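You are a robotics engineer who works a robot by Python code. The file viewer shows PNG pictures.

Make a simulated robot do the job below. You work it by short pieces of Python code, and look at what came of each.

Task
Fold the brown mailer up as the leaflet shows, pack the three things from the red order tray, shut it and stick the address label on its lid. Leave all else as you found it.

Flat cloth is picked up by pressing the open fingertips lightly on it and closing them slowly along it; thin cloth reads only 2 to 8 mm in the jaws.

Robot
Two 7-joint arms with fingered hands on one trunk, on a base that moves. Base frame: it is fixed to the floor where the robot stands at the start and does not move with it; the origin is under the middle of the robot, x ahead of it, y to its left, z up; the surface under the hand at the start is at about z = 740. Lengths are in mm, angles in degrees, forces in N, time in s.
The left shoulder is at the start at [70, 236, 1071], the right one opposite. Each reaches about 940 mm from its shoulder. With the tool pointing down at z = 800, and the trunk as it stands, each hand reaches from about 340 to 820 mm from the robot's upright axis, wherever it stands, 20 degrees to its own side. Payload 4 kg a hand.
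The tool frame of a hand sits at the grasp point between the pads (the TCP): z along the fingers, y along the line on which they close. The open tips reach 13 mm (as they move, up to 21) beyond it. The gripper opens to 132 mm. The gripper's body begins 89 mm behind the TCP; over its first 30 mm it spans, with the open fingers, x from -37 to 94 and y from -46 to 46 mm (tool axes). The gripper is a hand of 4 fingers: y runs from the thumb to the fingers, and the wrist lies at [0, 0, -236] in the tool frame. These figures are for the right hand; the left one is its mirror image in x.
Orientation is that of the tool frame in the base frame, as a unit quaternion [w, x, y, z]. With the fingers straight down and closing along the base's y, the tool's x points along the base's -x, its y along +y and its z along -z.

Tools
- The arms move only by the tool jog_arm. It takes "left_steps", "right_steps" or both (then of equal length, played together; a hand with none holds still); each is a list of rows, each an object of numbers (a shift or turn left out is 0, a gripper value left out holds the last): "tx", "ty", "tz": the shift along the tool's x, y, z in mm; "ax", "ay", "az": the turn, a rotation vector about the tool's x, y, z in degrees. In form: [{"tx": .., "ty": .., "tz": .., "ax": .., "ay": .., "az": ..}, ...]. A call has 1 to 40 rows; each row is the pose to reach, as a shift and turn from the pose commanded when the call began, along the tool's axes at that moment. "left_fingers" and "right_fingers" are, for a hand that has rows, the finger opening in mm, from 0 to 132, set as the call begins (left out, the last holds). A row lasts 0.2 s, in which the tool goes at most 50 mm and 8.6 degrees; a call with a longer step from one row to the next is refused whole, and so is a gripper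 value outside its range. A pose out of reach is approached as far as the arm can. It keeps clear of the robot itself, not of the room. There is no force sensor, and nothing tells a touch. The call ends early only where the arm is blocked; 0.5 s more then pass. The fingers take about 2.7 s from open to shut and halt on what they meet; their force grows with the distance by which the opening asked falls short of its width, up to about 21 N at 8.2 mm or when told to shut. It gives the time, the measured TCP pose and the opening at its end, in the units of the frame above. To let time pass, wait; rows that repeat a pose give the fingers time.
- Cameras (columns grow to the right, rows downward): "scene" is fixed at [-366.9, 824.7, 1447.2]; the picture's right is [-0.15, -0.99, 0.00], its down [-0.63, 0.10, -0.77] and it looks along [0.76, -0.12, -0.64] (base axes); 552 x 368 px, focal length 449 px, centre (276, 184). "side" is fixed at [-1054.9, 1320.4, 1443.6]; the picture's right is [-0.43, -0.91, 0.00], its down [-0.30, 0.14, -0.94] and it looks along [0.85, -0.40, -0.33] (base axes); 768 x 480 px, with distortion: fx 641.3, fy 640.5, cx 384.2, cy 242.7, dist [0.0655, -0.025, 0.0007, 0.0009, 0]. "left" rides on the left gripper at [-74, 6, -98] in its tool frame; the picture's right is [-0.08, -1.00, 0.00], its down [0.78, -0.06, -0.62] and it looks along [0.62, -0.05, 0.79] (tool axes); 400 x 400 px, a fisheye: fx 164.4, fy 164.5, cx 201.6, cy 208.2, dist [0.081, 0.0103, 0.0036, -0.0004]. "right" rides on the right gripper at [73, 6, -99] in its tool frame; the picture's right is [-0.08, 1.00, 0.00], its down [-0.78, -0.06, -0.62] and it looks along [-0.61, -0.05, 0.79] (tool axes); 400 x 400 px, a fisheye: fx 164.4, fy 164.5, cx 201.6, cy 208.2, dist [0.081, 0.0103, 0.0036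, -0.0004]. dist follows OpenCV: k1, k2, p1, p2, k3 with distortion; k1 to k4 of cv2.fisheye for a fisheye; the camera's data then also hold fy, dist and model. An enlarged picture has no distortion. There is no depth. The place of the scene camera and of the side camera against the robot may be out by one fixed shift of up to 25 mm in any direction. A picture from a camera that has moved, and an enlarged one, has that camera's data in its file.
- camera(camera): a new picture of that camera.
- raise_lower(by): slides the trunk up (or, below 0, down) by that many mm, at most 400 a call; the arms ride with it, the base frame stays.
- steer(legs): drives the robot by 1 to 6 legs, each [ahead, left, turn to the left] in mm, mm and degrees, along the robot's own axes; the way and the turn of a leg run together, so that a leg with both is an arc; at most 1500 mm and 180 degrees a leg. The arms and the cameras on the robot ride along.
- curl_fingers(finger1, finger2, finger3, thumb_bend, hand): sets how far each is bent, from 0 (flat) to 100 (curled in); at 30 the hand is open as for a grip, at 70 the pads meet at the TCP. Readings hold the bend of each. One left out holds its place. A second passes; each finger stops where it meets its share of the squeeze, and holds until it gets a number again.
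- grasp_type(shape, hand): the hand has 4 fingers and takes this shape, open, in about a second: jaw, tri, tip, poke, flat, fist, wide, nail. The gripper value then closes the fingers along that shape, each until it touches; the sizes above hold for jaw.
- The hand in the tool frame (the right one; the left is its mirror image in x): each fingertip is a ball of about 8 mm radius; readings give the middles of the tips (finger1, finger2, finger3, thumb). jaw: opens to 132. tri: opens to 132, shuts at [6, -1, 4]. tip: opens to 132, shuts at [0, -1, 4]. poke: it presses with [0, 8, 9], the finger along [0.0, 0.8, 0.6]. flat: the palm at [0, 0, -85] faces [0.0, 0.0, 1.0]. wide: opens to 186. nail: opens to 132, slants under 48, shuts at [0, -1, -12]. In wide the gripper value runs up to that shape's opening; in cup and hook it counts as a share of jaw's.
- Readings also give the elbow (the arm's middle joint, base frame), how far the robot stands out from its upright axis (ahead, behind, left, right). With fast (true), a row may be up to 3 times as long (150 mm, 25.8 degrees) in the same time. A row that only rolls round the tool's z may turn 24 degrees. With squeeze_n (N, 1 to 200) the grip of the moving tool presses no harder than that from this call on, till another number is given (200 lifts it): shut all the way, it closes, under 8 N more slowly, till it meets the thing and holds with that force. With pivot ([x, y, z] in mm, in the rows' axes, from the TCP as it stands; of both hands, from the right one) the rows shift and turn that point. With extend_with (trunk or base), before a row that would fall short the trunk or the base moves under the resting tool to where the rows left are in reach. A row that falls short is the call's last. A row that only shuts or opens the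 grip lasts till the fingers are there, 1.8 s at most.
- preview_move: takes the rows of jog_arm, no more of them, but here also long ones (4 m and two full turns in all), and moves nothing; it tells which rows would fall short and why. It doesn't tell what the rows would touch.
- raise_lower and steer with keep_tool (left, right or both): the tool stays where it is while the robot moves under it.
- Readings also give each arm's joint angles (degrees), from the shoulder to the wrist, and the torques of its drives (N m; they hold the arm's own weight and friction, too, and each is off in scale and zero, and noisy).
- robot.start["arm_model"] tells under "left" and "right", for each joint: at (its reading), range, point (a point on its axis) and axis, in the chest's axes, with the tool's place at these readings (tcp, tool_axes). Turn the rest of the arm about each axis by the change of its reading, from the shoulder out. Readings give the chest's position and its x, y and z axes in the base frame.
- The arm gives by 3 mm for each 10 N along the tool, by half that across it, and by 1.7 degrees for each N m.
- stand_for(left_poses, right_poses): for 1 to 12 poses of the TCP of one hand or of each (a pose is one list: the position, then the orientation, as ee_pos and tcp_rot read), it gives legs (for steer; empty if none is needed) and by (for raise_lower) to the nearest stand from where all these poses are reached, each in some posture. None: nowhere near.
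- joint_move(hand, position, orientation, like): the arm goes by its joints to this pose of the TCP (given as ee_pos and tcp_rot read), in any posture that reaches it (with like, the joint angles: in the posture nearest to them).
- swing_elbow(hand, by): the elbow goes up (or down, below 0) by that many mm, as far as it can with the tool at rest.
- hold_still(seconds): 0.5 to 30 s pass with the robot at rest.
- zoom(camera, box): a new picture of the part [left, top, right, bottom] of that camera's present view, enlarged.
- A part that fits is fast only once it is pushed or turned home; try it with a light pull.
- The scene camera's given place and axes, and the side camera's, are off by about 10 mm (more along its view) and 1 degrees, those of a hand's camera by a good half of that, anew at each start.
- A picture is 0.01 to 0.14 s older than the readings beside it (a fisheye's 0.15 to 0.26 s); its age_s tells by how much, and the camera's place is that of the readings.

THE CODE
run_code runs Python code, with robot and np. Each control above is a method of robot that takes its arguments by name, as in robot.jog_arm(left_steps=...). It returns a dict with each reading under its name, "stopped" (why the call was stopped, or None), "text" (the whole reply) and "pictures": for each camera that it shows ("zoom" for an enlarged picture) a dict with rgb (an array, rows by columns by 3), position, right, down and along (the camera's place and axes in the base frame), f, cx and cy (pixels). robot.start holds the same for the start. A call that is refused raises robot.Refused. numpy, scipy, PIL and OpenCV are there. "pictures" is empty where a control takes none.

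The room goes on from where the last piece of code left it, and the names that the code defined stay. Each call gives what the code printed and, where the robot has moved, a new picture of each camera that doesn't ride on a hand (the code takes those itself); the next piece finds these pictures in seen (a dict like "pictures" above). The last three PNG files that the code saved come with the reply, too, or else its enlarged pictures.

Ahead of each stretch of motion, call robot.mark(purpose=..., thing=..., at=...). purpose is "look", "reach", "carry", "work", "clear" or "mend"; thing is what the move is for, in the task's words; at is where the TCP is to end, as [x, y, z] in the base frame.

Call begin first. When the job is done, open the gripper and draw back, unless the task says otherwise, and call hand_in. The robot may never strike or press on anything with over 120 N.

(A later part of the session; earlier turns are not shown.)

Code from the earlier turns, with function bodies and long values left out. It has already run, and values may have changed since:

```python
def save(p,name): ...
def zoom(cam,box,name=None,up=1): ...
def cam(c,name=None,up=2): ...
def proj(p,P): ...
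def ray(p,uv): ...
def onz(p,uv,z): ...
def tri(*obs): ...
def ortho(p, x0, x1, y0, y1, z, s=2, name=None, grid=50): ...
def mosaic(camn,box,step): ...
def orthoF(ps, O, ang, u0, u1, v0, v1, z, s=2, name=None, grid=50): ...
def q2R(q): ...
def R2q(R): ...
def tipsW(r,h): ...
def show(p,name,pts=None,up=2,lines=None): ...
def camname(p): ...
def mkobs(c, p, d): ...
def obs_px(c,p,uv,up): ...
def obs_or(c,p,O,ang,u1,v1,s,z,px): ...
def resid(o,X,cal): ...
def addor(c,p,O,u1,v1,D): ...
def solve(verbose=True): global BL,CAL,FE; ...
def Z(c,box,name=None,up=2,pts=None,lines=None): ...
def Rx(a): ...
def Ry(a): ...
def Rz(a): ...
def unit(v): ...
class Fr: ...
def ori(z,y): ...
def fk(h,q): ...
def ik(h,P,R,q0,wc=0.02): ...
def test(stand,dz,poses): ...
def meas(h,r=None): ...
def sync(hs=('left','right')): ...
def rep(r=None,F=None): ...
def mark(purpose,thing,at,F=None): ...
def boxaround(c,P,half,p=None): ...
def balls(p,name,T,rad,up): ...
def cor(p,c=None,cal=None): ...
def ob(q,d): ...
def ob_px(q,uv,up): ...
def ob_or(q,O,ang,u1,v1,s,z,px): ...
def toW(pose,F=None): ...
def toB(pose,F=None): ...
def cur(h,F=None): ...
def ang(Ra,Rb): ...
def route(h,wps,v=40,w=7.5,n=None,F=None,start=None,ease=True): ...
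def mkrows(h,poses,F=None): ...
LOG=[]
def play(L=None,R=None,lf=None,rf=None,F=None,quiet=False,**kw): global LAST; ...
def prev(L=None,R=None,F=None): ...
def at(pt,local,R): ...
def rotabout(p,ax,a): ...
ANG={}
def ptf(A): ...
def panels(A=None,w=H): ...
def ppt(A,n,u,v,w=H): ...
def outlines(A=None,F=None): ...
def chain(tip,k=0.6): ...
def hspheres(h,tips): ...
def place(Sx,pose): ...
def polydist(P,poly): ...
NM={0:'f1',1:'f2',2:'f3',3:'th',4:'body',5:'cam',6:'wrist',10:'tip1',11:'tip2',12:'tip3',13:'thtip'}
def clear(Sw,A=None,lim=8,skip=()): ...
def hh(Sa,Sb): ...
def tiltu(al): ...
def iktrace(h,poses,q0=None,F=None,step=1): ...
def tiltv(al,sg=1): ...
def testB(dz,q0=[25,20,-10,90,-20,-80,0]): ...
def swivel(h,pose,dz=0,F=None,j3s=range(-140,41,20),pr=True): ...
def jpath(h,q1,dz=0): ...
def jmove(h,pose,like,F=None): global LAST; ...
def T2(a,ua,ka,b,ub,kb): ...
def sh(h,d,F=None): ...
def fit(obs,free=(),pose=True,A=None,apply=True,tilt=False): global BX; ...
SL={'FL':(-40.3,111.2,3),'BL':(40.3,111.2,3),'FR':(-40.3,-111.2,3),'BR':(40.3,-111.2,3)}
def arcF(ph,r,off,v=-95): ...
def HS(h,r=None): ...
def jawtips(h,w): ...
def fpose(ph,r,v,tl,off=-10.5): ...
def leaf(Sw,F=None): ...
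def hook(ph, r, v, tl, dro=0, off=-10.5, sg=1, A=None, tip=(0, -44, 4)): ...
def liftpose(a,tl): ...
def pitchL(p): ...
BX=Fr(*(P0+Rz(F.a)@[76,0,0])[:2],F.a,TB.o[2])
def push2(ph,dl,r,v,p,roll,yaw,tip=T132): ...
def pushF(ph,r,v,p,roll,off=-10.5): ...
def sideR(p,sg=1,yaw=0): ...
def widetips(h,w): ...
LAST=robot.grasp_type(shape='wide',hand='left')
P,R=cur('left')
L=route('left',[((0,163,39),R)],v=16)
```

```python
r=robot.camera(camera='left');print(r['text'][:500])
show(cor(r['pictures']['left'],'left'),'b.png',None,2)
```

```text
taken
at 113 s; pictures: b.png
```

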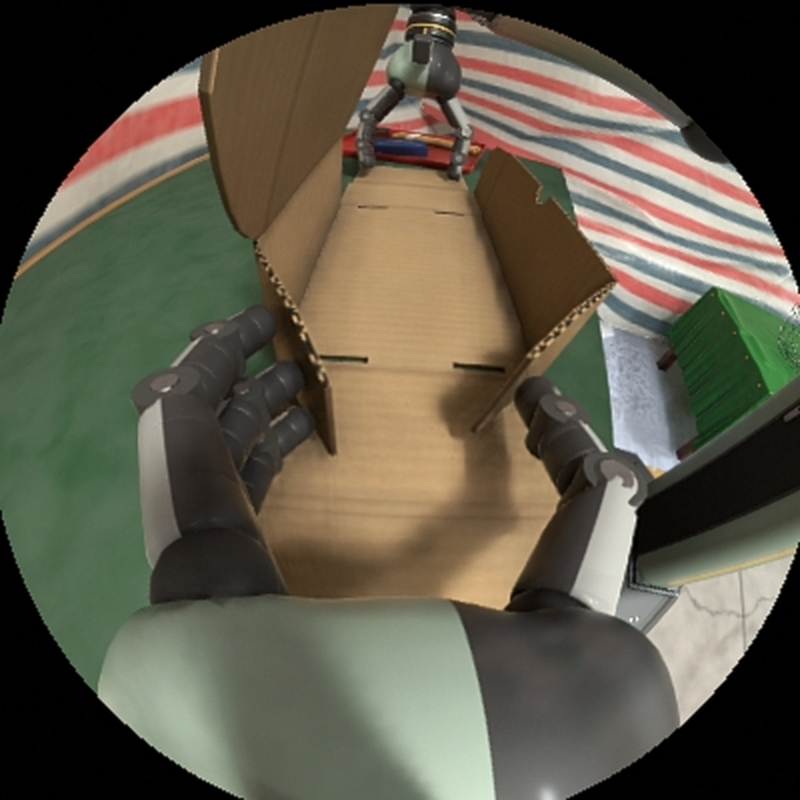

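```python
LAST=robot.curl_fingers(finger1=54,finger2=54,finger3=54,thumb_bend=54,hand='left');LOG.append(LAST)
rep();print(LAST['left_bend'],LAST['text'][:300])
show(cor(cam('left'),'left'),'b.png',None,2)
```

```text
left tcp [  1.  164.   39.3] err [1.  1.  0.3] [0.1 0.  0.1] w 58.4 q [  56   69 -112   95   11   40  139] elb [-155.  553.  394.]
   tips [[37.5, 152.0, 59.5], [31.5, 159.2, 37.4], [35.5, 167.5, 15.2], [-31.8, 161.2, 38.0]]
right tcp [   0.5 -234.2   17.6] err [ 1.2 -2.6 11.4] [-0.6 -0.   0.5] w 95.9 q [  20   -9    5   88   18 -110  -34] elb [-335. -153.  178.]
   tips [[56.6, -211.6, 20.9], [56.5, -233.4, 15.6], [56.1, -255.3, 10.3], [-57.9, -232.3, 10.9]]
[53.0, 56.0, 54.0, 55.0] clock: 114.0
left_ee_pos: [282.5, 574.7, 781.3]
left_tcp_rot: [0.509, 0.39, 0.715, -0.278]
left_gripper_width: 58.4
left_shape: fingers
left_bend: [53.0, 56.0, 54.0, 55.0]
left_fingertips: [[-23.0, 36.4, 4.8], [0.2, 30.5, 5.2], [23.9, 34.5, 4.7], [0.4, -32.8, 3.1]]
left_joint angles: [56.0, 68.8, -1
at 114 s; pictures: scene, side, b.png
```

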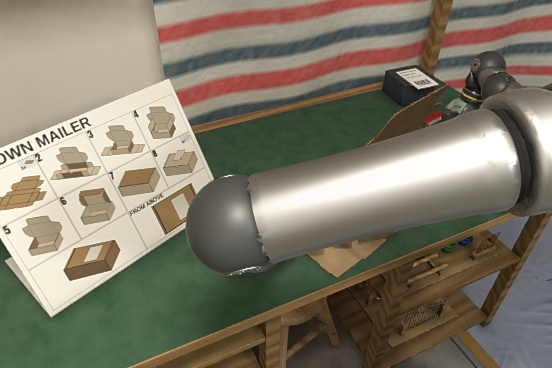

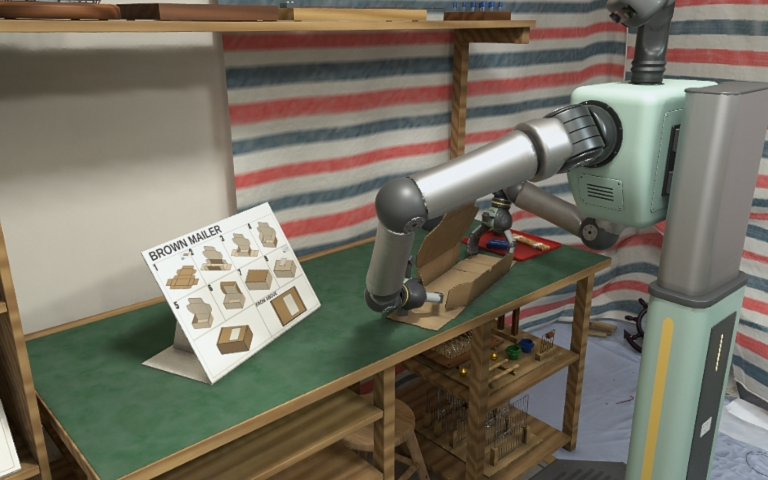

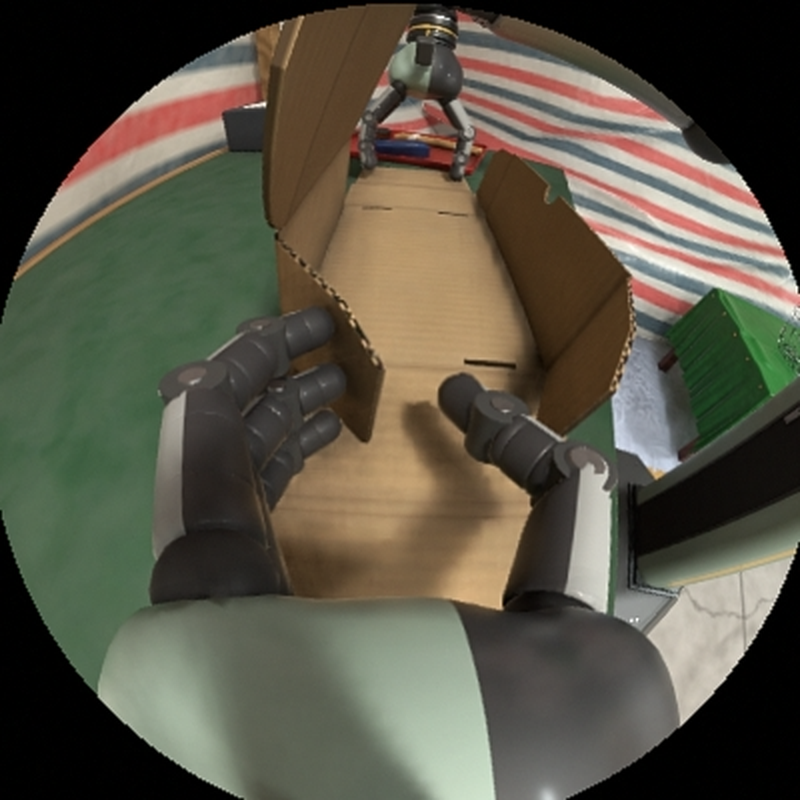

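```python
print(SL)
pl=Z('left',[120,90,330,240],'a.png',1.2,lines=outlines(ANG,BX))
pr=Z('right',[30,20,370,260],'b.png',1.2,lines=outlines(ANG,BX))
ps=Z('side',[380,220,540,335],'c.png',1.3)
```

```text
{'FL': (-40.3, 111.2, 3), 'BL': (40.3, 111.2, 3), 'FR': (-40.3, -111.2, 3), 'BR': (40.3, -111.2, 3)}
at 114 s; pictures: a.png, b.png, c.png
```

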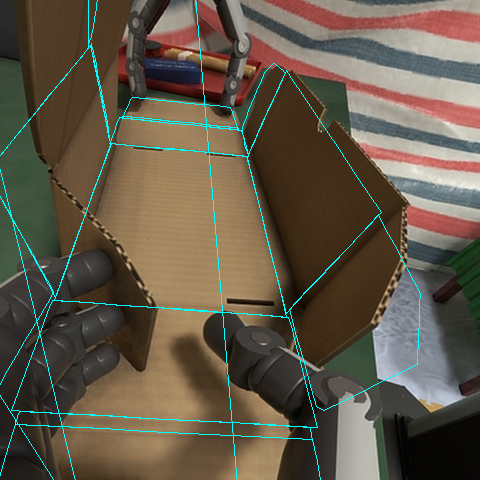

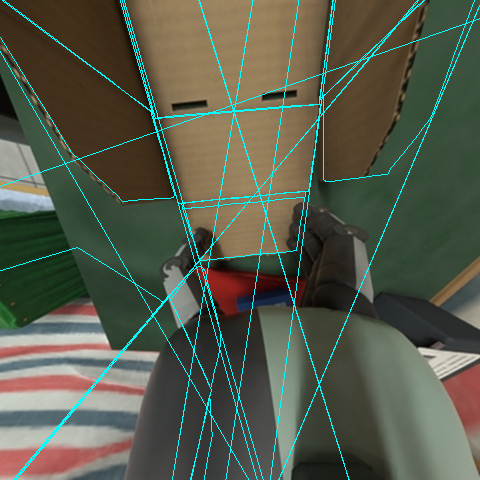

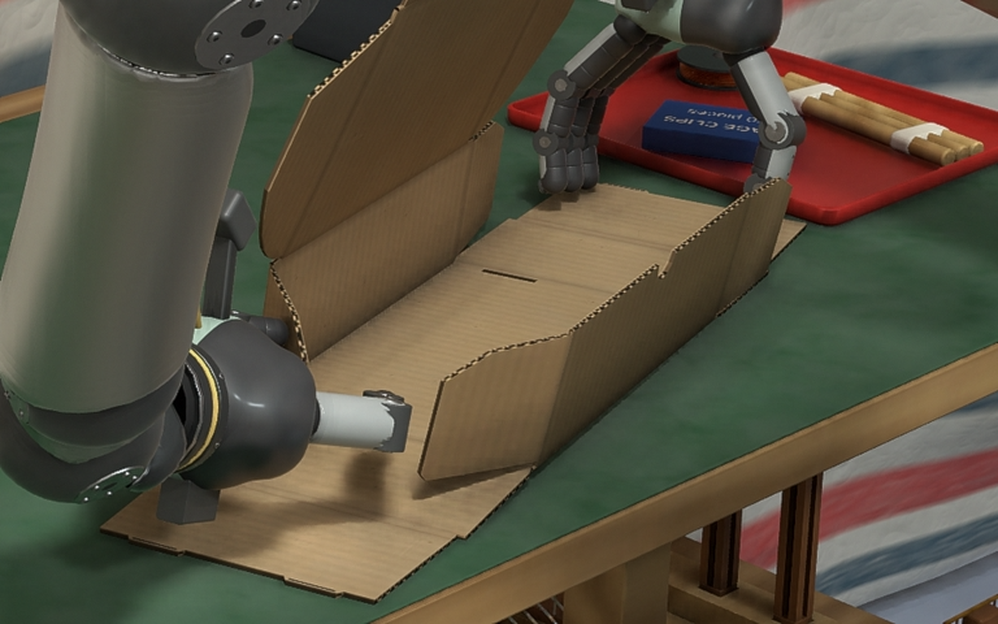

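```python
BXold=BX
obs=[(ps,(375,599),1.3,'innerL',(-70.3,271.4,3)),(ps,(103,528),1.3,'innerL',(70.3,271.4,3)),(ps,(805,224),1.3,'innerR',(-70.3,-271.4,3)),(ps,(509,275),1.3,'base',SL['BR']),
(ps,(443,381),1.3,'earFL',(-133,186,1.5)),(ps,(571,335),1.3,'front',(-149.5,115,1.5)),(pl,(250,302),1.2,'base',SL['FL']),(pl,(50,168),1.2,'back',(149.5,115,1.5)),(pl,(153,303),1.2,'earBL',(133,186,1.5)),
(pl,(405,206),1.2,'front',(-149.5,115,1.5)),(pl,(374,327),1.2,'earFL',(-133,186,1.5)),(pr,(190,105),1.2,'base',SL['FR']),(pr,(280,96),1.2,'base',SL['BR'])]
fit(obs,free=('front','back','earFL','earBL'))
rep()
```

```text
res [1.5 0.8 1.4 0.3 4.4 3.6 2.7 5.3 1.6 3.  3.5 2.  1.2]
box in table frame [-47.  -18.1   0. ] 17.3  {'front': 77.1, 'back': 95.8, 'earFL': 27.3, 'earBL': 45.7}
left tcp [ 11.  165.2  39.3] err [1.1 1.  0.3] [0.1 0.  0.1] w 58.4 q [  56   69 -112   95   11   40  139] elb [-136.  558.  394.]
   tips [[47.1, 152.4, 59.5], [41.4, 159.7, 37.4], [45.5, 167.8, 15.2], [-21.9, 163.1, 38.0]]
right tcp [   0.9 -232.9   17.6] err [ 1.1 -2.6 11.4] [-0.6 -0.   0.5] w 95.9 q [  20   -9    5   88   18 -110  -34] elb [-333. -144.  178.]
   tips [[57.5, -211.6, 20.9], [56.9, -233.4, 15.6], [56.0, -255.4, 10.3], [-57.5, -229.6, 10.9]]
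at 114 s; pictures: none, as the robot has not moved
```

```python
def earmin(Sw,name,wall,wa):
    for e in range(175,0,-2):
        A=dict(ANG);A[wall]=wa;A[name]=e
        d=polydist(Sw[:,:3],panels(A)[name])-Sw[:,3]-1.5
        if d.min()<0: return e,NM[int(Sw[d.argmin(),4])]
for w in (50,62,74):
  for v in (100,92,84,76):
    Sw=place(hspheres('left',jawtips('left',w)),(np.array([0,v,40.]),sideR(19)))
    print(w,v,[earmin(Sw,'earFL','front',a) for a in (65,78)],[earmin(Sw,'earBL','back',a) for a in (70,85)],clear(Sw,dict(ANG,front=78,back=83),skip=('earFL','earBL')))
```

```text
50 100 [(119, 'thtip'), (121, 'thtip')] [(121, 'tip1'), (127, 'tip1')] {'base': ('tip3', 5.7)}
50 92 [(125, 'thtip'), (129, 'thtip')] [(127, 'tip1'), (135, 'f1')] {'base': ('tip3', 5.7)}
50 84 [(131, 'thtip'), (135, 'thtip')] [(131, 'tip1'), (141, 'f1')] {'base': ('tip3', 5.7)}
50 76 [(137, 'thtip'), (141, 'th')] [(137, 'tip2'), (147, 'f1')] {'base': ('tip3', 5.7)}
62 100 [(121, 'thtip'), (125, 'thtip')] [(123, 'tip1'), (133, 'tip1')] {'base': ('tip3', 5.7)}
62 92 [(129, 'thtip'), (133, 'thtip')] [(129, 'tip1'), (139, 'tip1')] {'base': ('tip3', 5.7)}
62 84 [(135, 'thtip'), (139, 'thtip')] [(135, 'tip1'), (145, 'f1')] {'base': ('tip3', 5.7)}
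62 76 [(139, 'thtip'), (145, 'th')] [(141, 'tip3'), (151, 'f1')] {'base': ('tip3', 5.7)}
74 100 [(125, 'thtip'), (131, 'thtip')] [(127, 'tip1'), (137, 'tip1')] {'base': ('tip3', 5.6)}
74 92 [(133, 'thtip'), (139, 'thtip')] [(133, 'tip1'), (143, 'tip1')] {'base': ('tip3', 5.6)}
74 84 [(139, 'thtip'), (145, 'thtip')] [(141, 'tip3'), (149, 'f1')] {'base': ('tip3', 5.6)}
74 76 [(143, 'thtip'), (149, 'th')] [(147, 'tip3'), (155, 'f1')] {'base': ('tip3', 5.6)}
at 114 s; pictures: none, as the robot has not moved
```

```python
R0=sideR(19)
L=route('left',[((10,200,40),R0)],v=22,ease=False)+route('left',[((2,198,40),R0),((-2,175,39),R0),((-2,148,39),R0)],v=12,start=(np.array([10,200,40.]),R0))
print(len(L))
mark('mend','left ears of the mailer',(-2,148,39))
play(L=L,lf=146)
print(LAST['left_bend'],LAST['left_shape'])
show(cor(cam('left'),'left'),'b.png',None,2)
```

```text
9
left tcp [ -2.1 146.8  39.1] err [-0.1 -1.2  0.1] [-0.2 -0.  -0. ] w 136.0 q [  54   68 -111   98   12   36  138] elb [-137.  558.  390.]
   tips [[83.4, 140.1, 61.1], [78.5, 144.5, 38.7], [78.1, 151.8, 17.6], [-82.9, 148.2, 39.0]]
right tcp [   1.  -233.    17.6] err [ 1.3 -2.7 11.4] [-0.5  0.3  0.5] w 95.5 q [  20   -9    5   88   18 -109  -34] elb [-335. -147.  180.]
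   tips [[57.7, -211.7, 20.6], [57.1, -233.5, 15.3], [56.1, -255.4, 9.9], [-57.3, -229.7, 11.3]]
[19.0, 24.0, 24.0, 31.0] wide
at 117 s; pictures: scene, side, b.png
```

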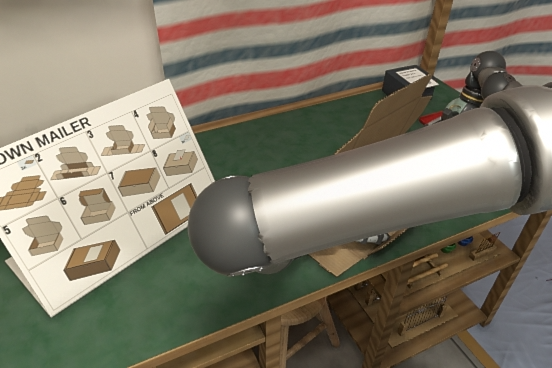

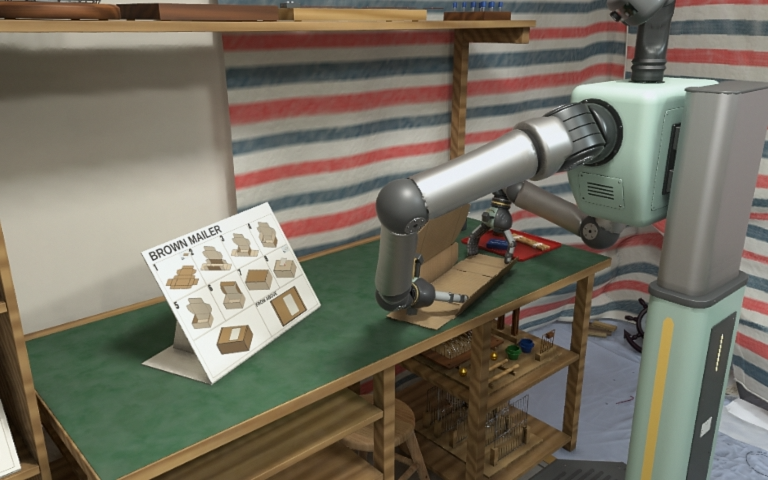

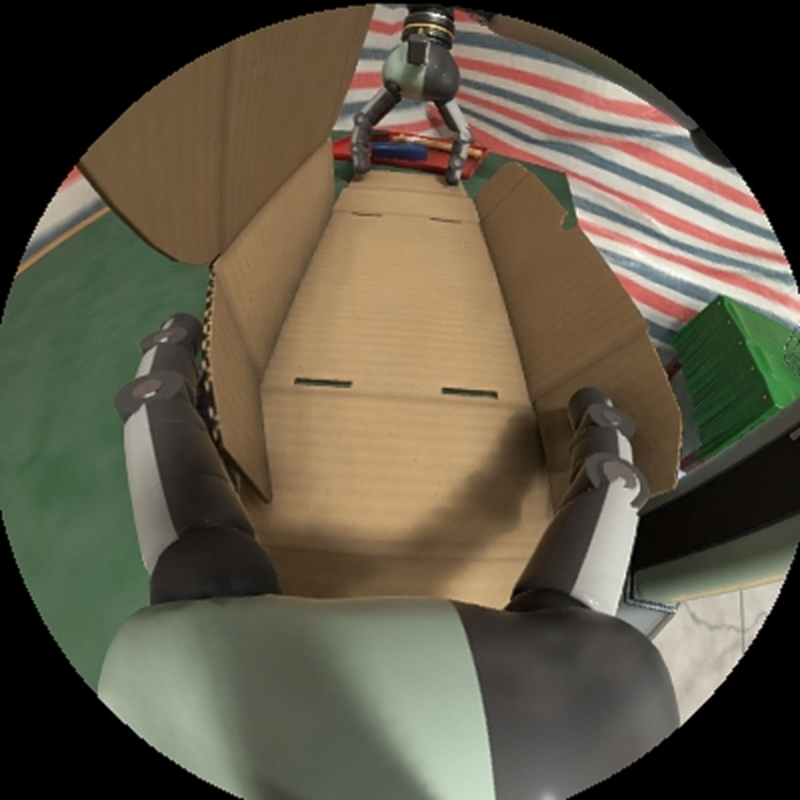

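```python
L=route('left',[((-2,208,41),R0)],v=25)
mark('mend','left ears of the mailer',(-2,208,41))
play(L=L)
pl=cor(cam('left'),'left');show(pl,'b.png',None,2)
ps=Z('side',[380,220,540,335],'c.png',1.3)
```

```text
left tcp [ -2.6 208.2  40.5] err [-0.6  0.2 -0.5] [-0.1  0.1 -0.1] w 144.7 q [  53   74 -111   95   12   44  137] elb [-158.  578.  407.]
   tips [[78.6, 199.6, 61.7], [78.0, 205.7, 40.0], [77.7, 213.9, 18.5], [-85.3, 209.4, 40.9]]
right tcp [   0.9 -233.1   17.9] err [ 1.2 -2.8 11.7] [-0.5  0.3  0.5] w 96.0 q [  20   -9    5   88   18 -109  -34] elb [-335. -147.  180.]
   tips [[57.6, -211.7, 20.9], [56.9, -233.5, 15.6], [56.0, -255.4, 10.2], [-56.1, -230.2, 10.8]]
at 118 s; pictures: scene, side, b.png, c.png
```

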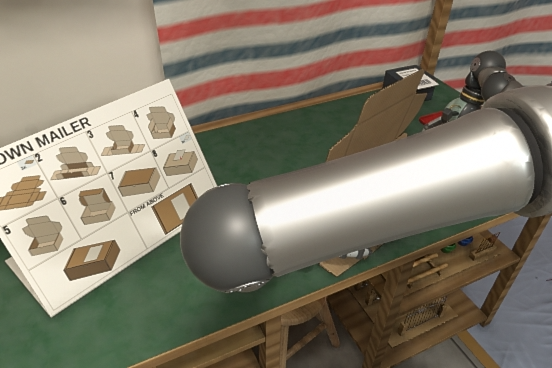

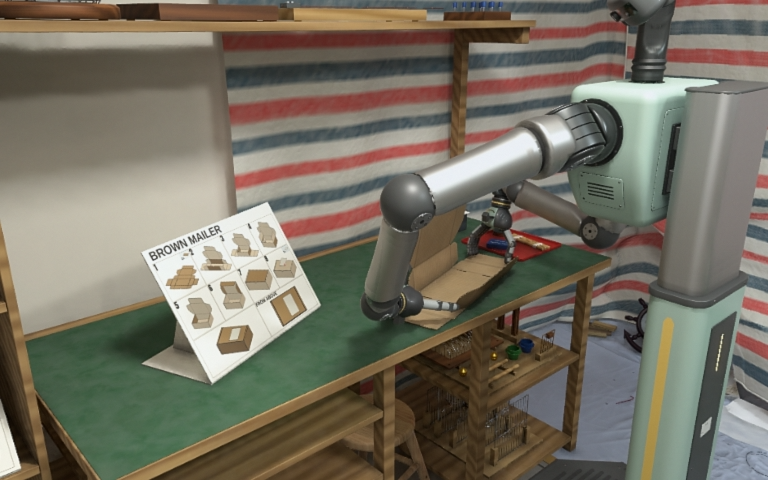

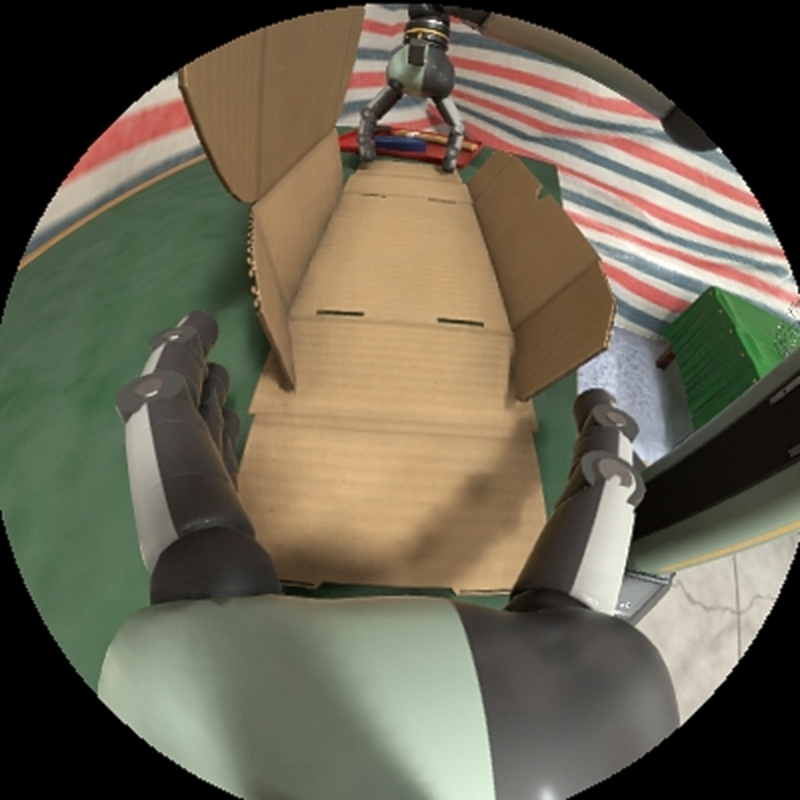

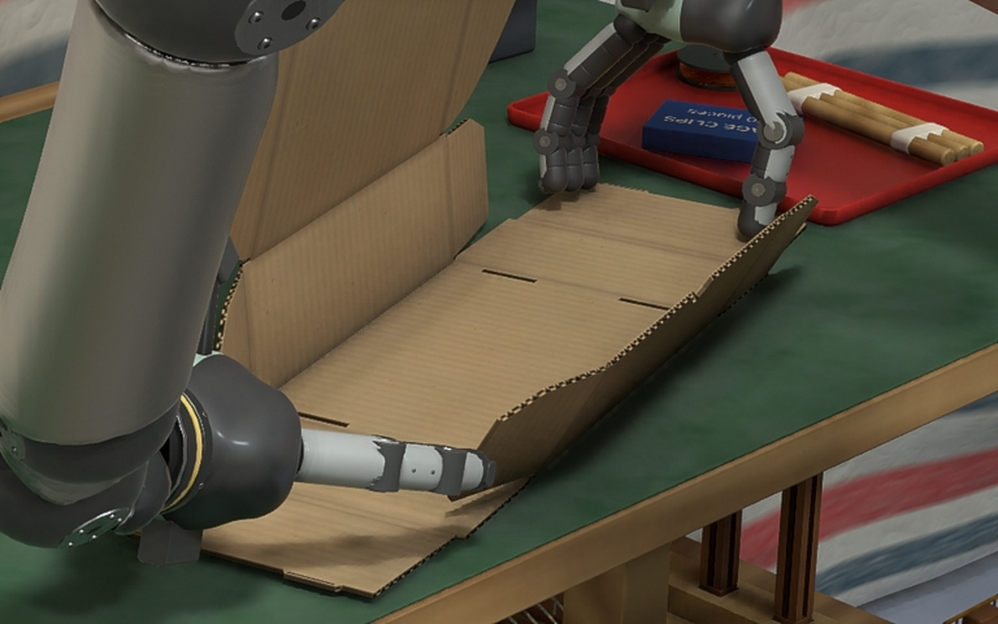

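```python
obs=[(ps,(373,596),1.3,'innerL',(-70.3,271.4,3)),(ps,(509,275),1.3,'base',SL['BR']),(ps,(645,304),1.3,'base',SL['FR']),(ps,(322,419),1.3,'base',SL['BL']),
(ps,(497,419),1.3,'earFL',(-133,186,1.5)),(ps,(604,368),1.3,'front',(-149.5,115,1.5)),(ps,(241,262),1.3,'back',(149.5,115,1.5)),(ps,(812,196),1.3,'earFR',(-133,-186,1.5)),(ps,(484,127),1.3,'earBR',(133,-186,1.5)),(ps,(447,133),1.3,'back',(149.5,-115,1.5)),
(pl,(461,322),2,'base',SL['FL']),(pl,(340,313),2,'base',SL['BL']),(pl,(254,205),2,'back',(149.5,115,1.5)),(pl,(257,303),2,'earBL',(133,186,1.5)),(pl,(293,388),2,'earBL',(82,185,1.5)),
(pl,(596,260),2,'front',(-149.5,115,1.5)),(pl,(608,345),2,'earFL',(-133,186,1.5)),(pl,(521,399),2,'earFL',(-82,185,1.5))]
fit(obs,free=('front','back','earFL','earBL','earFR','earBR'))
rep()
for n in ('earFL','earBL'): print(n,panels()[n].round(0).tolist())
```

```text
res [1.1 0.5 1.6 1.2 1.7 2.  3.5 0.4 0.1 1.6 1.3 1.  3.1 2.2 1.2 1.1 2.  0.8]
box in table frame [-47.7 -17.    0. ] 16.9  {'front': 61.9, 'back': 84.7, 'earFL': 12.9, 'earBL': 19.3, 'earFR': 1.7, 'earBR': -9.2}
left tcp [ -3.7 206.9  40.5] err [-0.6  0.2 -0.5] [-0.1  0.1 -0.1] w 144.7 q [  53   74 -111   95   12   44  137] elb [-162.  576.  407.]
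   tips [[77.5, 198.8, 61.7], [76.9, 205.0, 40.0], [76.5, 213.2, 18.5], [-86.4, 207.5, 40.9]]
right tcp [   2.8 -234.3   17.9] err [ 1.2 -2.7 11.7] [-0.5  0.3  0.5] w 96.0 q [  20   -9    5   88   18 -109  -34] elb [-333. -150.  180.]
   tips [[59.3, -212.6, 20.9], [58.9, -234.4, 15.6], [58.1, -256.3, 10.2], [-54.2, -231.9, 10.8]]
earFL [[-78.0, 114.0, 5.0], [-64.0, 180.0, 12.0], [-66.0, 184.0, 16.0], [-89.0, 184.0, 59.0], [-99.0, 161.0, 68.0], [-110.0, 114.0, 65.0]]
earBL [[76.0, 114.0, 5.0], [54.0, 178.0, 7.0], [53.0, 182.0, 12.0], [58.0, 182.0, 60.0], [67.0, 159.0, 72.0], [83.0, 114.0, 74.0]]
at 118 s; pictures: none, as the robot has not moved
```

```python
L=route('left',[((-9,196,40),R0),((-9,175,39),R0),((-3,143,39),R0)],v=14)
print(len(L))
mark('reach','left ears of the mailer',(-3,143,39))
play(L=L,lf=164)
pl=cor(cam('left'),'left');show(pl,'b.png',None,2)
```

```text
7
left tcp [ -2.9 142.3  39.7] err [ 0.1 -0.7  0.7] [-0.   0.1  0.2] w 165.7 q [  55   68 -112   98   12   35  139] elb [-138.  556.  390.]
   tips [[87.0, 140.1, 62.3], [86.8, 147.8, 41.0], [86.6, 154.4, 18.9], [-94.5, 149.2, 43.0]]
right tcp [   2.5 -234.2   17.6] err [ 0.9 -2.7 11.4] [-0.5  0.2  0.2] w 95.8 q [  20   -9    5   88   18 -109  -34] elb [-331. -151.  178.]
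   tips [[59.1, -212.8, 20.8], [58.6, -234.6, 15.4], [57.7, -256.5, 10.1], [-55.5, -231.2, 12.0]]
at 120 s; pictures: scene, side, b.png
```

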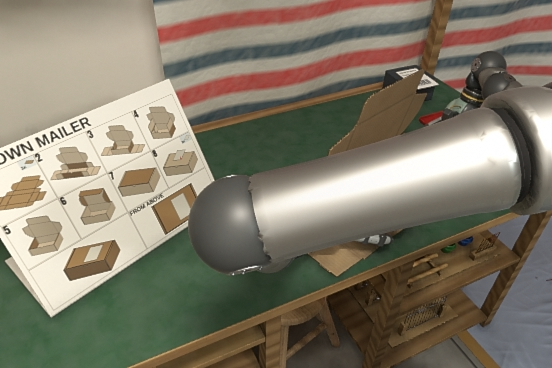

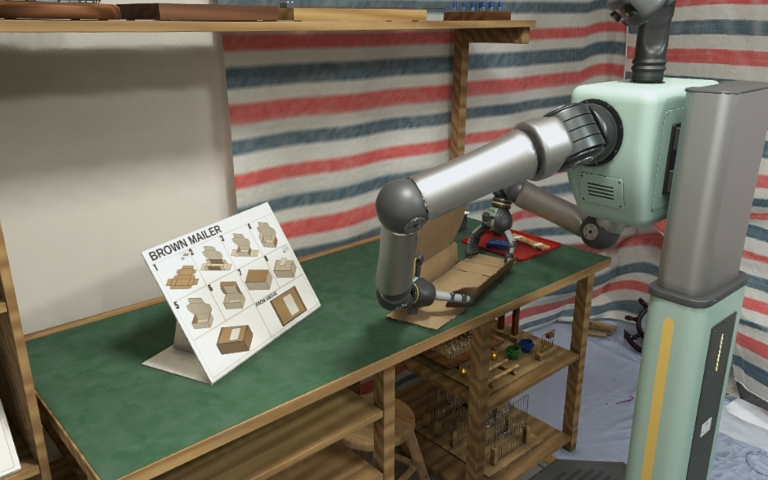

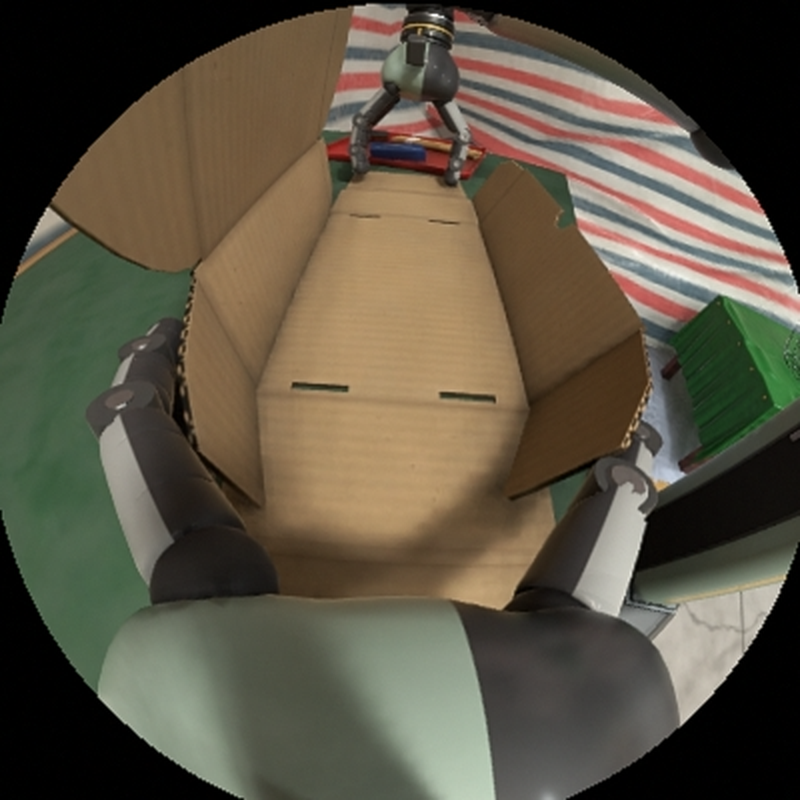

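```python
mark('work','left ears of the mailer',(-3,143,39))
LAST=robot.curl_fingers(finger1=50,finger2=50,finger3=50,thumb_bend=50,hand='left');LOG.append(LAST)
rep();print(LAST['left_bend'])
pl=cor(cam('left'),'left');show(pl,'b.png',None,2)
```

```text
left tcp [ -0.1 145.1  39.7] err [2.9 2.1 0.7] [-0.2 -0.4  0.8] w 123.5 q [  55   68 -112   98   12   35  139] elb [-141.  557.  391.]
   tips [[61.9, 131.7, 59.3], [58.2, 139.2, 38.1], [55.4, 146.5, 15.5], [-73.9, 140.7, 37.9]]
right tcp [   2.2 -232.1   18.1] err [ 0.5 -0.5 11.9] [-0.7  0.3  0.8] w 96.2 q [  20   -9    5   88   18 -110  -34] elb [-329. -153.  177.]
   tips [[58.6, -210.0, 21.1], [58.2, -231.8, 15.8], [57.5, -253.8, 10.5], [-55.0, -229.4, 10.9]]
[37.0, 39.0, 41.0, 30.0]
at 121 s; pictures: scene, side, b.png
```

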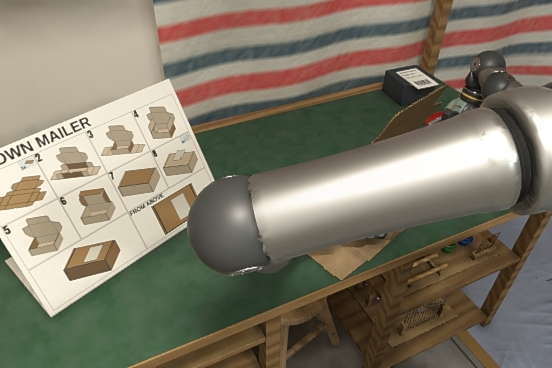

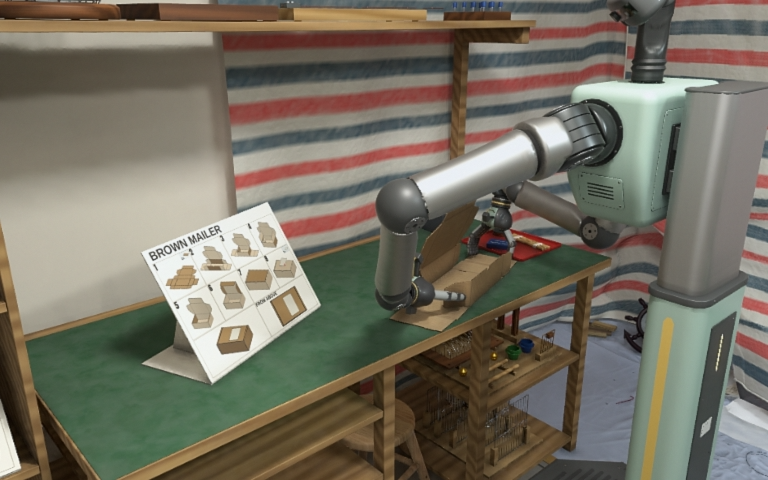

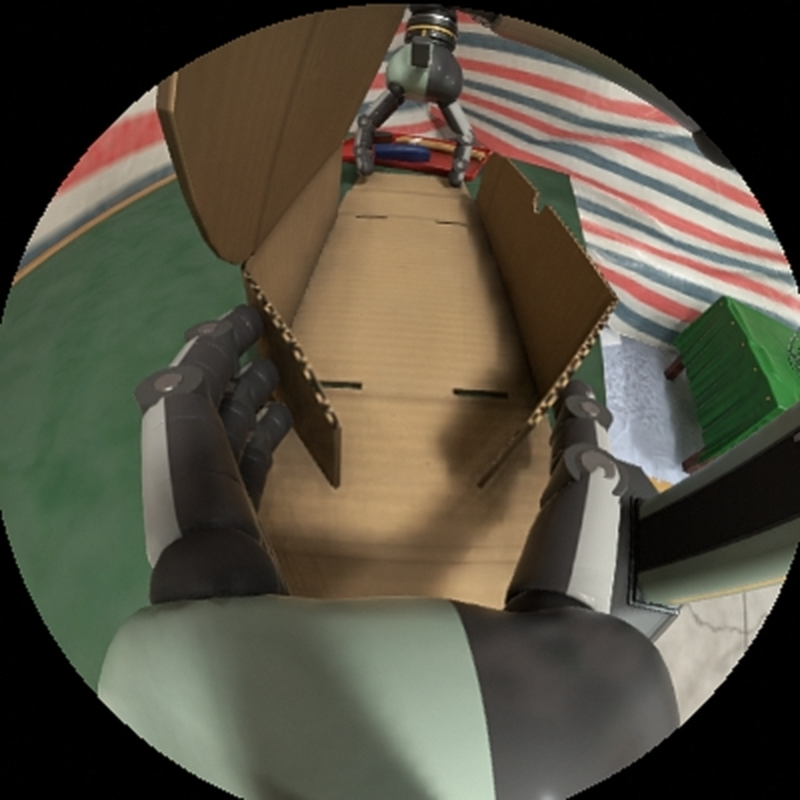

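```python
pl=cor(cam('left'),'left');show(pl,'b.png',None,2)
ps=Z('side',[380,220,540,335],'c.png',1.3)
```

```text
at 121 s; pictures: b.png, c.png
```

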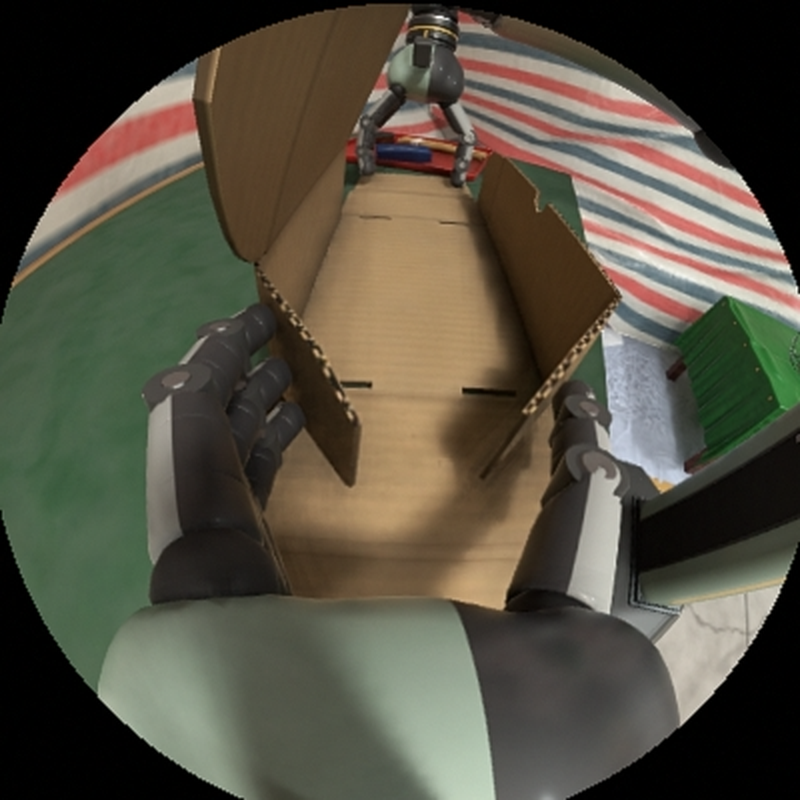

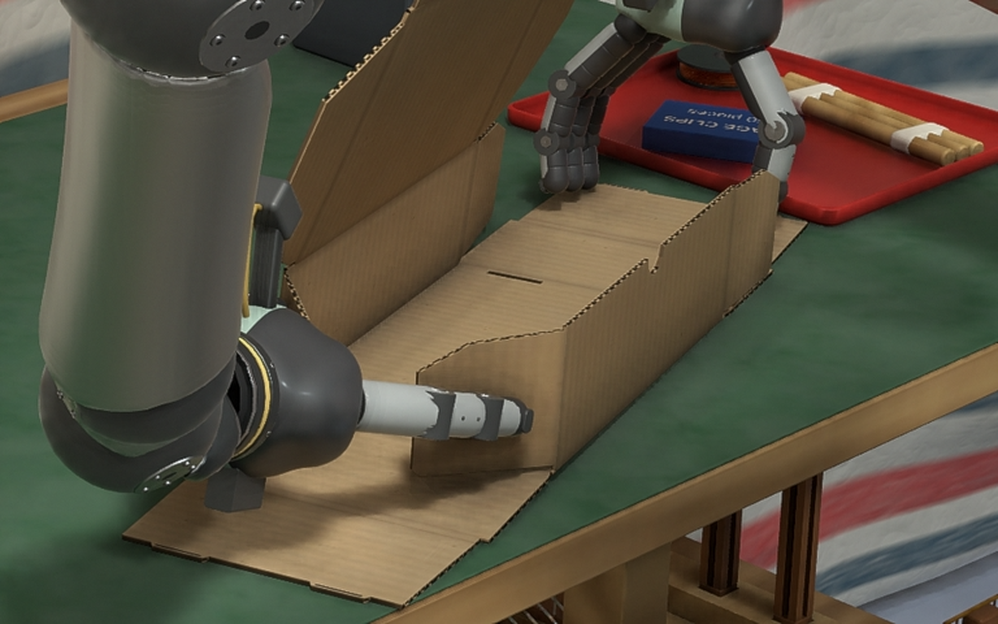

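```python
LAST=robot.curl_fingers(thumb_bend=47,hand='left');LOG.append(LAST)
rep();print(LAST['left_bend'])
import time
time.sleep(0.5)
pl=cor(cam('left'),'left');show(pl,'b.png',None,2)
ps=Z('side',[380,220,540,335],'c.png',1.3)
```

```text
left tcp [  0.1 146.6  40.9] err [3.1 3.6 1.9] [-0.2 -0.7  1. ] w 128.0 q [  55   68 -112   98   13   35  138] elb [-141.  557.  390.]
   tips [[54.3, 131.7, 59.8], [50.6, 138.6, 38.5], [48.2, 146.0, 17.6], [-84.6, 149.2, 40.7]]
right tcp [   2.8 -234.9   18. ] err [ 1.2 -3.3 11.8] [-0.6  0.4  1.1] w 95.5 q [  20   -9    5   88   18 -110  -35] elb [-328. -154.  180.]
   tips [[59.1, -212.6, 20.9], [58.8, -234.4, 15.6], [58.2, -256.4, 10.3], [-55.3, -232.7, 11.0]]
[41.0, 43.0, 45.0, 35.0]
at 123 s; pictures: scene, side, b.png, c.png
```

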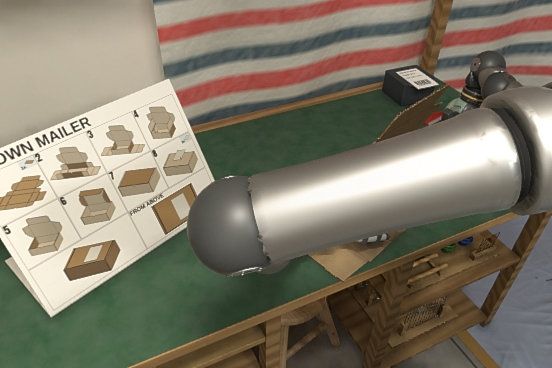

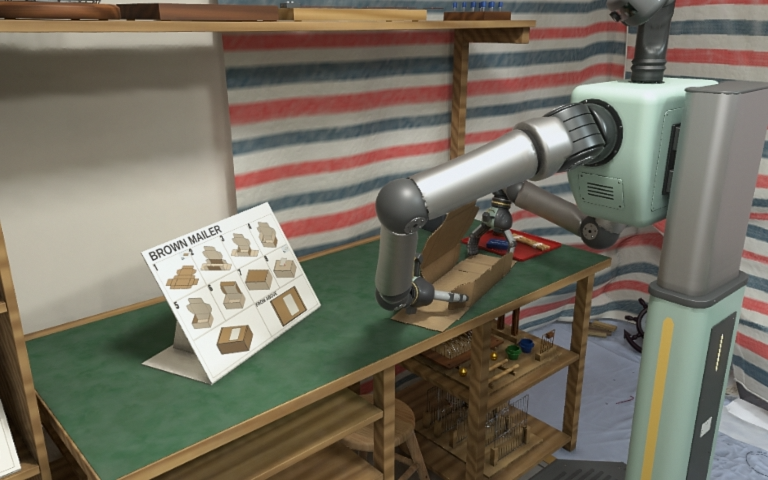

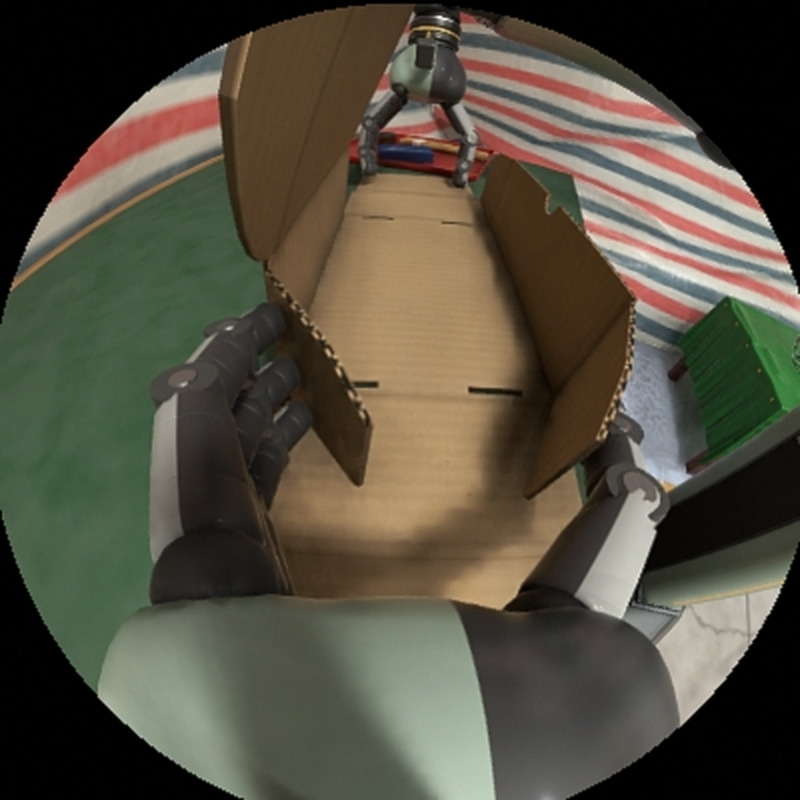

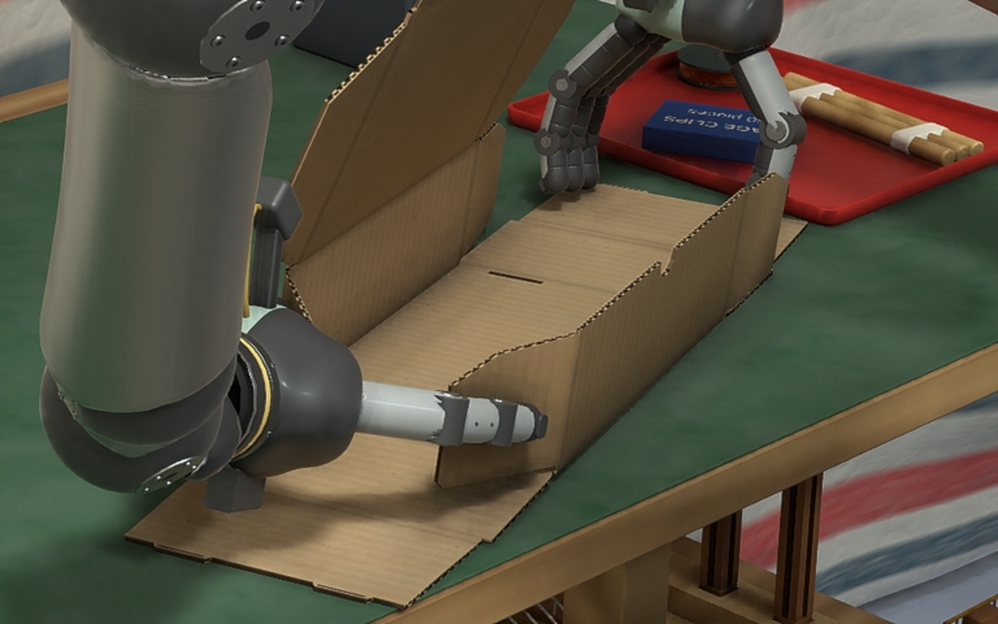

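```python
obs=[(ps,(404,607),1.3,'innerL',(-70.3,271.4,3)),(ps,(126,538),1.3,'innerL',(70.3,271.4,3)),(ps,(808,223),1.3,'innerR',(-70.3,-271.4,3)),(ps,(516,278),1.3,'base',SL['BR']),
(ps,(450,388),1.3,'earFL',(-133,186,1.5)),(ps,(582,329),1.3,'front',(-149.5,115,1.5)),(ps,(286,268),1.3,'back',(149.5,115,1.5)),(ps,(440,486),1.3,'earFL',(-82,185,1.5)),
(pl,(495,391),2,'base',SL['FL']),(pl,(268,262),2,'back',(149.5,115,1.5)),(pl,(371,425),2,'earBL',(133,186,1.5)),(pl,(360,484),2,'earBL',(82,185,1.5)),
(pl,(633,297),2,'front',(-149.5,115,1.5)),(pl,(603,437),2,'earFL',(-133,186,1.5)),(pl,(528,496),2,'earFL',(-82,185,1.5))]
fit(obs,free=('front','back','earFL','earBL'))
rep()
print(panels()['earBL'].round(0).tolist())
R0=sideR(19)
wpA=[(-28,157,39),(-37,130,39),(-35,100,39),(-29,85,40)]
wpB=[(-33,130,39),(-26,168,39),(-3,170,39),(24,155,39),(38,127,39),(36,101,39),(28,85,40)]
Sx=hspheres('left',jawtips('left',120))
for p in wpA:
    Sw=place(Sx,(np.array(p,float),R0));print(p,earmin(Sw,'earBL','back',85),clear(Sw,dict(ANG,back=88,front=80,earFL=28),skip=('earBL',)))
for p in wpB:
    Sw=place(Sx,(np.array(p,float),R0));print(p,earmin(Sw,'earFL','front',78),clear(Sw,dict(ANG,back=83,earBL=78),skip=('earFL',)))
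```

```text
res [2.6 2.3 1.4 1.1 3.6 4.6 5.2 2.  1.3 3.8 1.2 1.5 3.4 2.4 2.5]
box in table frame [-53.7 -21.1   0. ] 18.57  {'front': 82.5, 'back': 96.1, 'earFL': 28.9, 'earBL': 40.8}
left tcp [ 11.4 148.5  40.9] err [3.2 3.5 1.9] [-0.2 -0.7  1. ] w 128.0 q [  55   68 -112   98   13   35  138] elb [-118.  563.  390.]
   tips [[65.2, 132.1, 59.8], [61.6, 139.0, 38.5], [59.5, 146.6, 17.6], [-73.2, 153.7, 40.7]]
right tcp [   2.9 -232.9   18. ] err [ 1.1 -3.4 11.8] [-0.6  0.4  1.1] w 95.5 q [  20   -9    5   88   18 -110  -35] elb [-325. -142.  180.]
   tips [[59.9, -212.2, 20.9], [58.9, -234.0, 15.6], [57.7, -255.9, 10.3], [-55.1, -229.0, 11.0]]
[[76.0, 114.0, 5.0], [32.0, 166.0, 0.0], [29.0, 169.0, 5.0], [24.0, 169.0, 53.0], [38.0, 150.0, 67.0], [68.0, 114.0, 74.0]]
(-28, 157, 39) (63, 'tip1') {'sideL': ('tip3', 4.6), 'table': ('tip3', 7.6)}
(-37, 130, 39) (97, 'tip1') {'sideL': ('tip3', 4.6), 'table': ('tip3', 7.6)}
(-35, 100, 39) (129, 'tip1') {'base': ('tip3', 4.6), 'earFL': ('th', -1.4), 'sideL': ('f3', 7.8), 'table': ('tip3', 7.6)}
(-29, 85, 40) (143, 'tip1') {'base': ('tip3', 5.6), 'front': ('th', -2.1), 'earFL': ('th', -13.1)}
(-33, 130, 39) (13, 'th') {'earBL': ('tip2', -8.4), 'sideL': ('tip3', 4.6), 'table': ('tip3', 7.6)}
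(-26, 168, 39) (1, 'th') {'sideL': ('tip3', 4.6), 'table': ('tip3', 7.6)}
(-3, 170, 39) (23, 'thtip') {'sideL': ('tip3', 4.6), 'table': ('tip3', 7.6)}
(24, 155, 39) (57, 'thtip') {'table': ('tip3', 7.6)}
(38, 127, 39) (91, 'thtip') {'table': ('tip3', 7.6)}
(36, 101, 39) (121, 'thtip') {'back': ('f1', 7.0), 'earBL': ('f1', 7.1), 'dustL': ('f1', 6.5), 'table': ('tip3', 7.6)}
(28, 85, 40) (139, 'thtip') {'back': ('f1', -5.6), 'lid': ('f1', -3.0), 'earBL': ('f1', -5.0), 'dustL': ('f1', -5.9)}
at 123 s; pictures: none, as the robot has not moved
```

```python
wpA=[(-26,166,40),(-42,140,40),(-44,115,40),(-40,97,40),(-35,87,41)]
wpB=[(-38,125,40),(-28,166,40),(3,169,40),(30,155,40),(44,127,40),(43,101,40),(39,83,40)]
Sx=hspheres('left',jawtips('left',132))
for p in wpA:
    Sw=place(Sx,(np.array(p,float),R0));print(p,earmin(Sw,'earBL','back',85),earmin(Sw,'earFL','front',80),clear(Sw,dict(ANG,back=88,front=80,earFL=28),skip=('earBL','table','sideL','base')))
for p in wpB:
    Sw=place(Sx,(np.array(p,float),R0));print(p,earmin(Sw,'earFL','front',78),clear(Sw,dict(ANG,back=83,earBL=78),skip=('earFL','table','sideL','base')))
L=route('left',[(p,R0) for p in wpA],v=14);prev(L=L);print(len(L))
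```

```text
(-26, 166, 40) (49, 'tip1') None {}
(-42, 140, 40) (85, 'tip1') None {}
(-44, 115, 40) (113, 'tip1') (13, 'th') {}
(-40, 97, 40) (131, 'tip1') (27, 'th') {'earFL': ('th', 0.8)}
(-35, 87, 41) (141, 'tip1') (35, 'th') {'front': ('th', 4.0), 'earFL': ('th', -8.7)}
(-38, 125, 40) (13, 'th') {'earBL': ('f1', -8.7)}
(-28, 166, 40) None {}
(3, 169, 40) (23, 'thtip') {}
(30, 155, 40) (57, 'thtip') {}
(44, 127, 40) (91, 'thtip') {}
(43, 101, 40) (119, 'thtip') {'dustL': ('cam', 2.3)}
(39, 83, 40) (137, 'thtip') {'back': ('f1', 2.7), 'lid': ('f1', 5.8), 'earBL': ('f1', 4.0), 'dustL': ('f1', -4.6)}
every row is in reach
left fingertips at the last pose, as now bent (base frame): [[336.0, 496.0, 802.0], [328.0, 500.0, 780.0], [321.0, 504.0, 759.0], [210.0, 432.0, 785.0]]
11
at 123 s; pictures: scene, side
```

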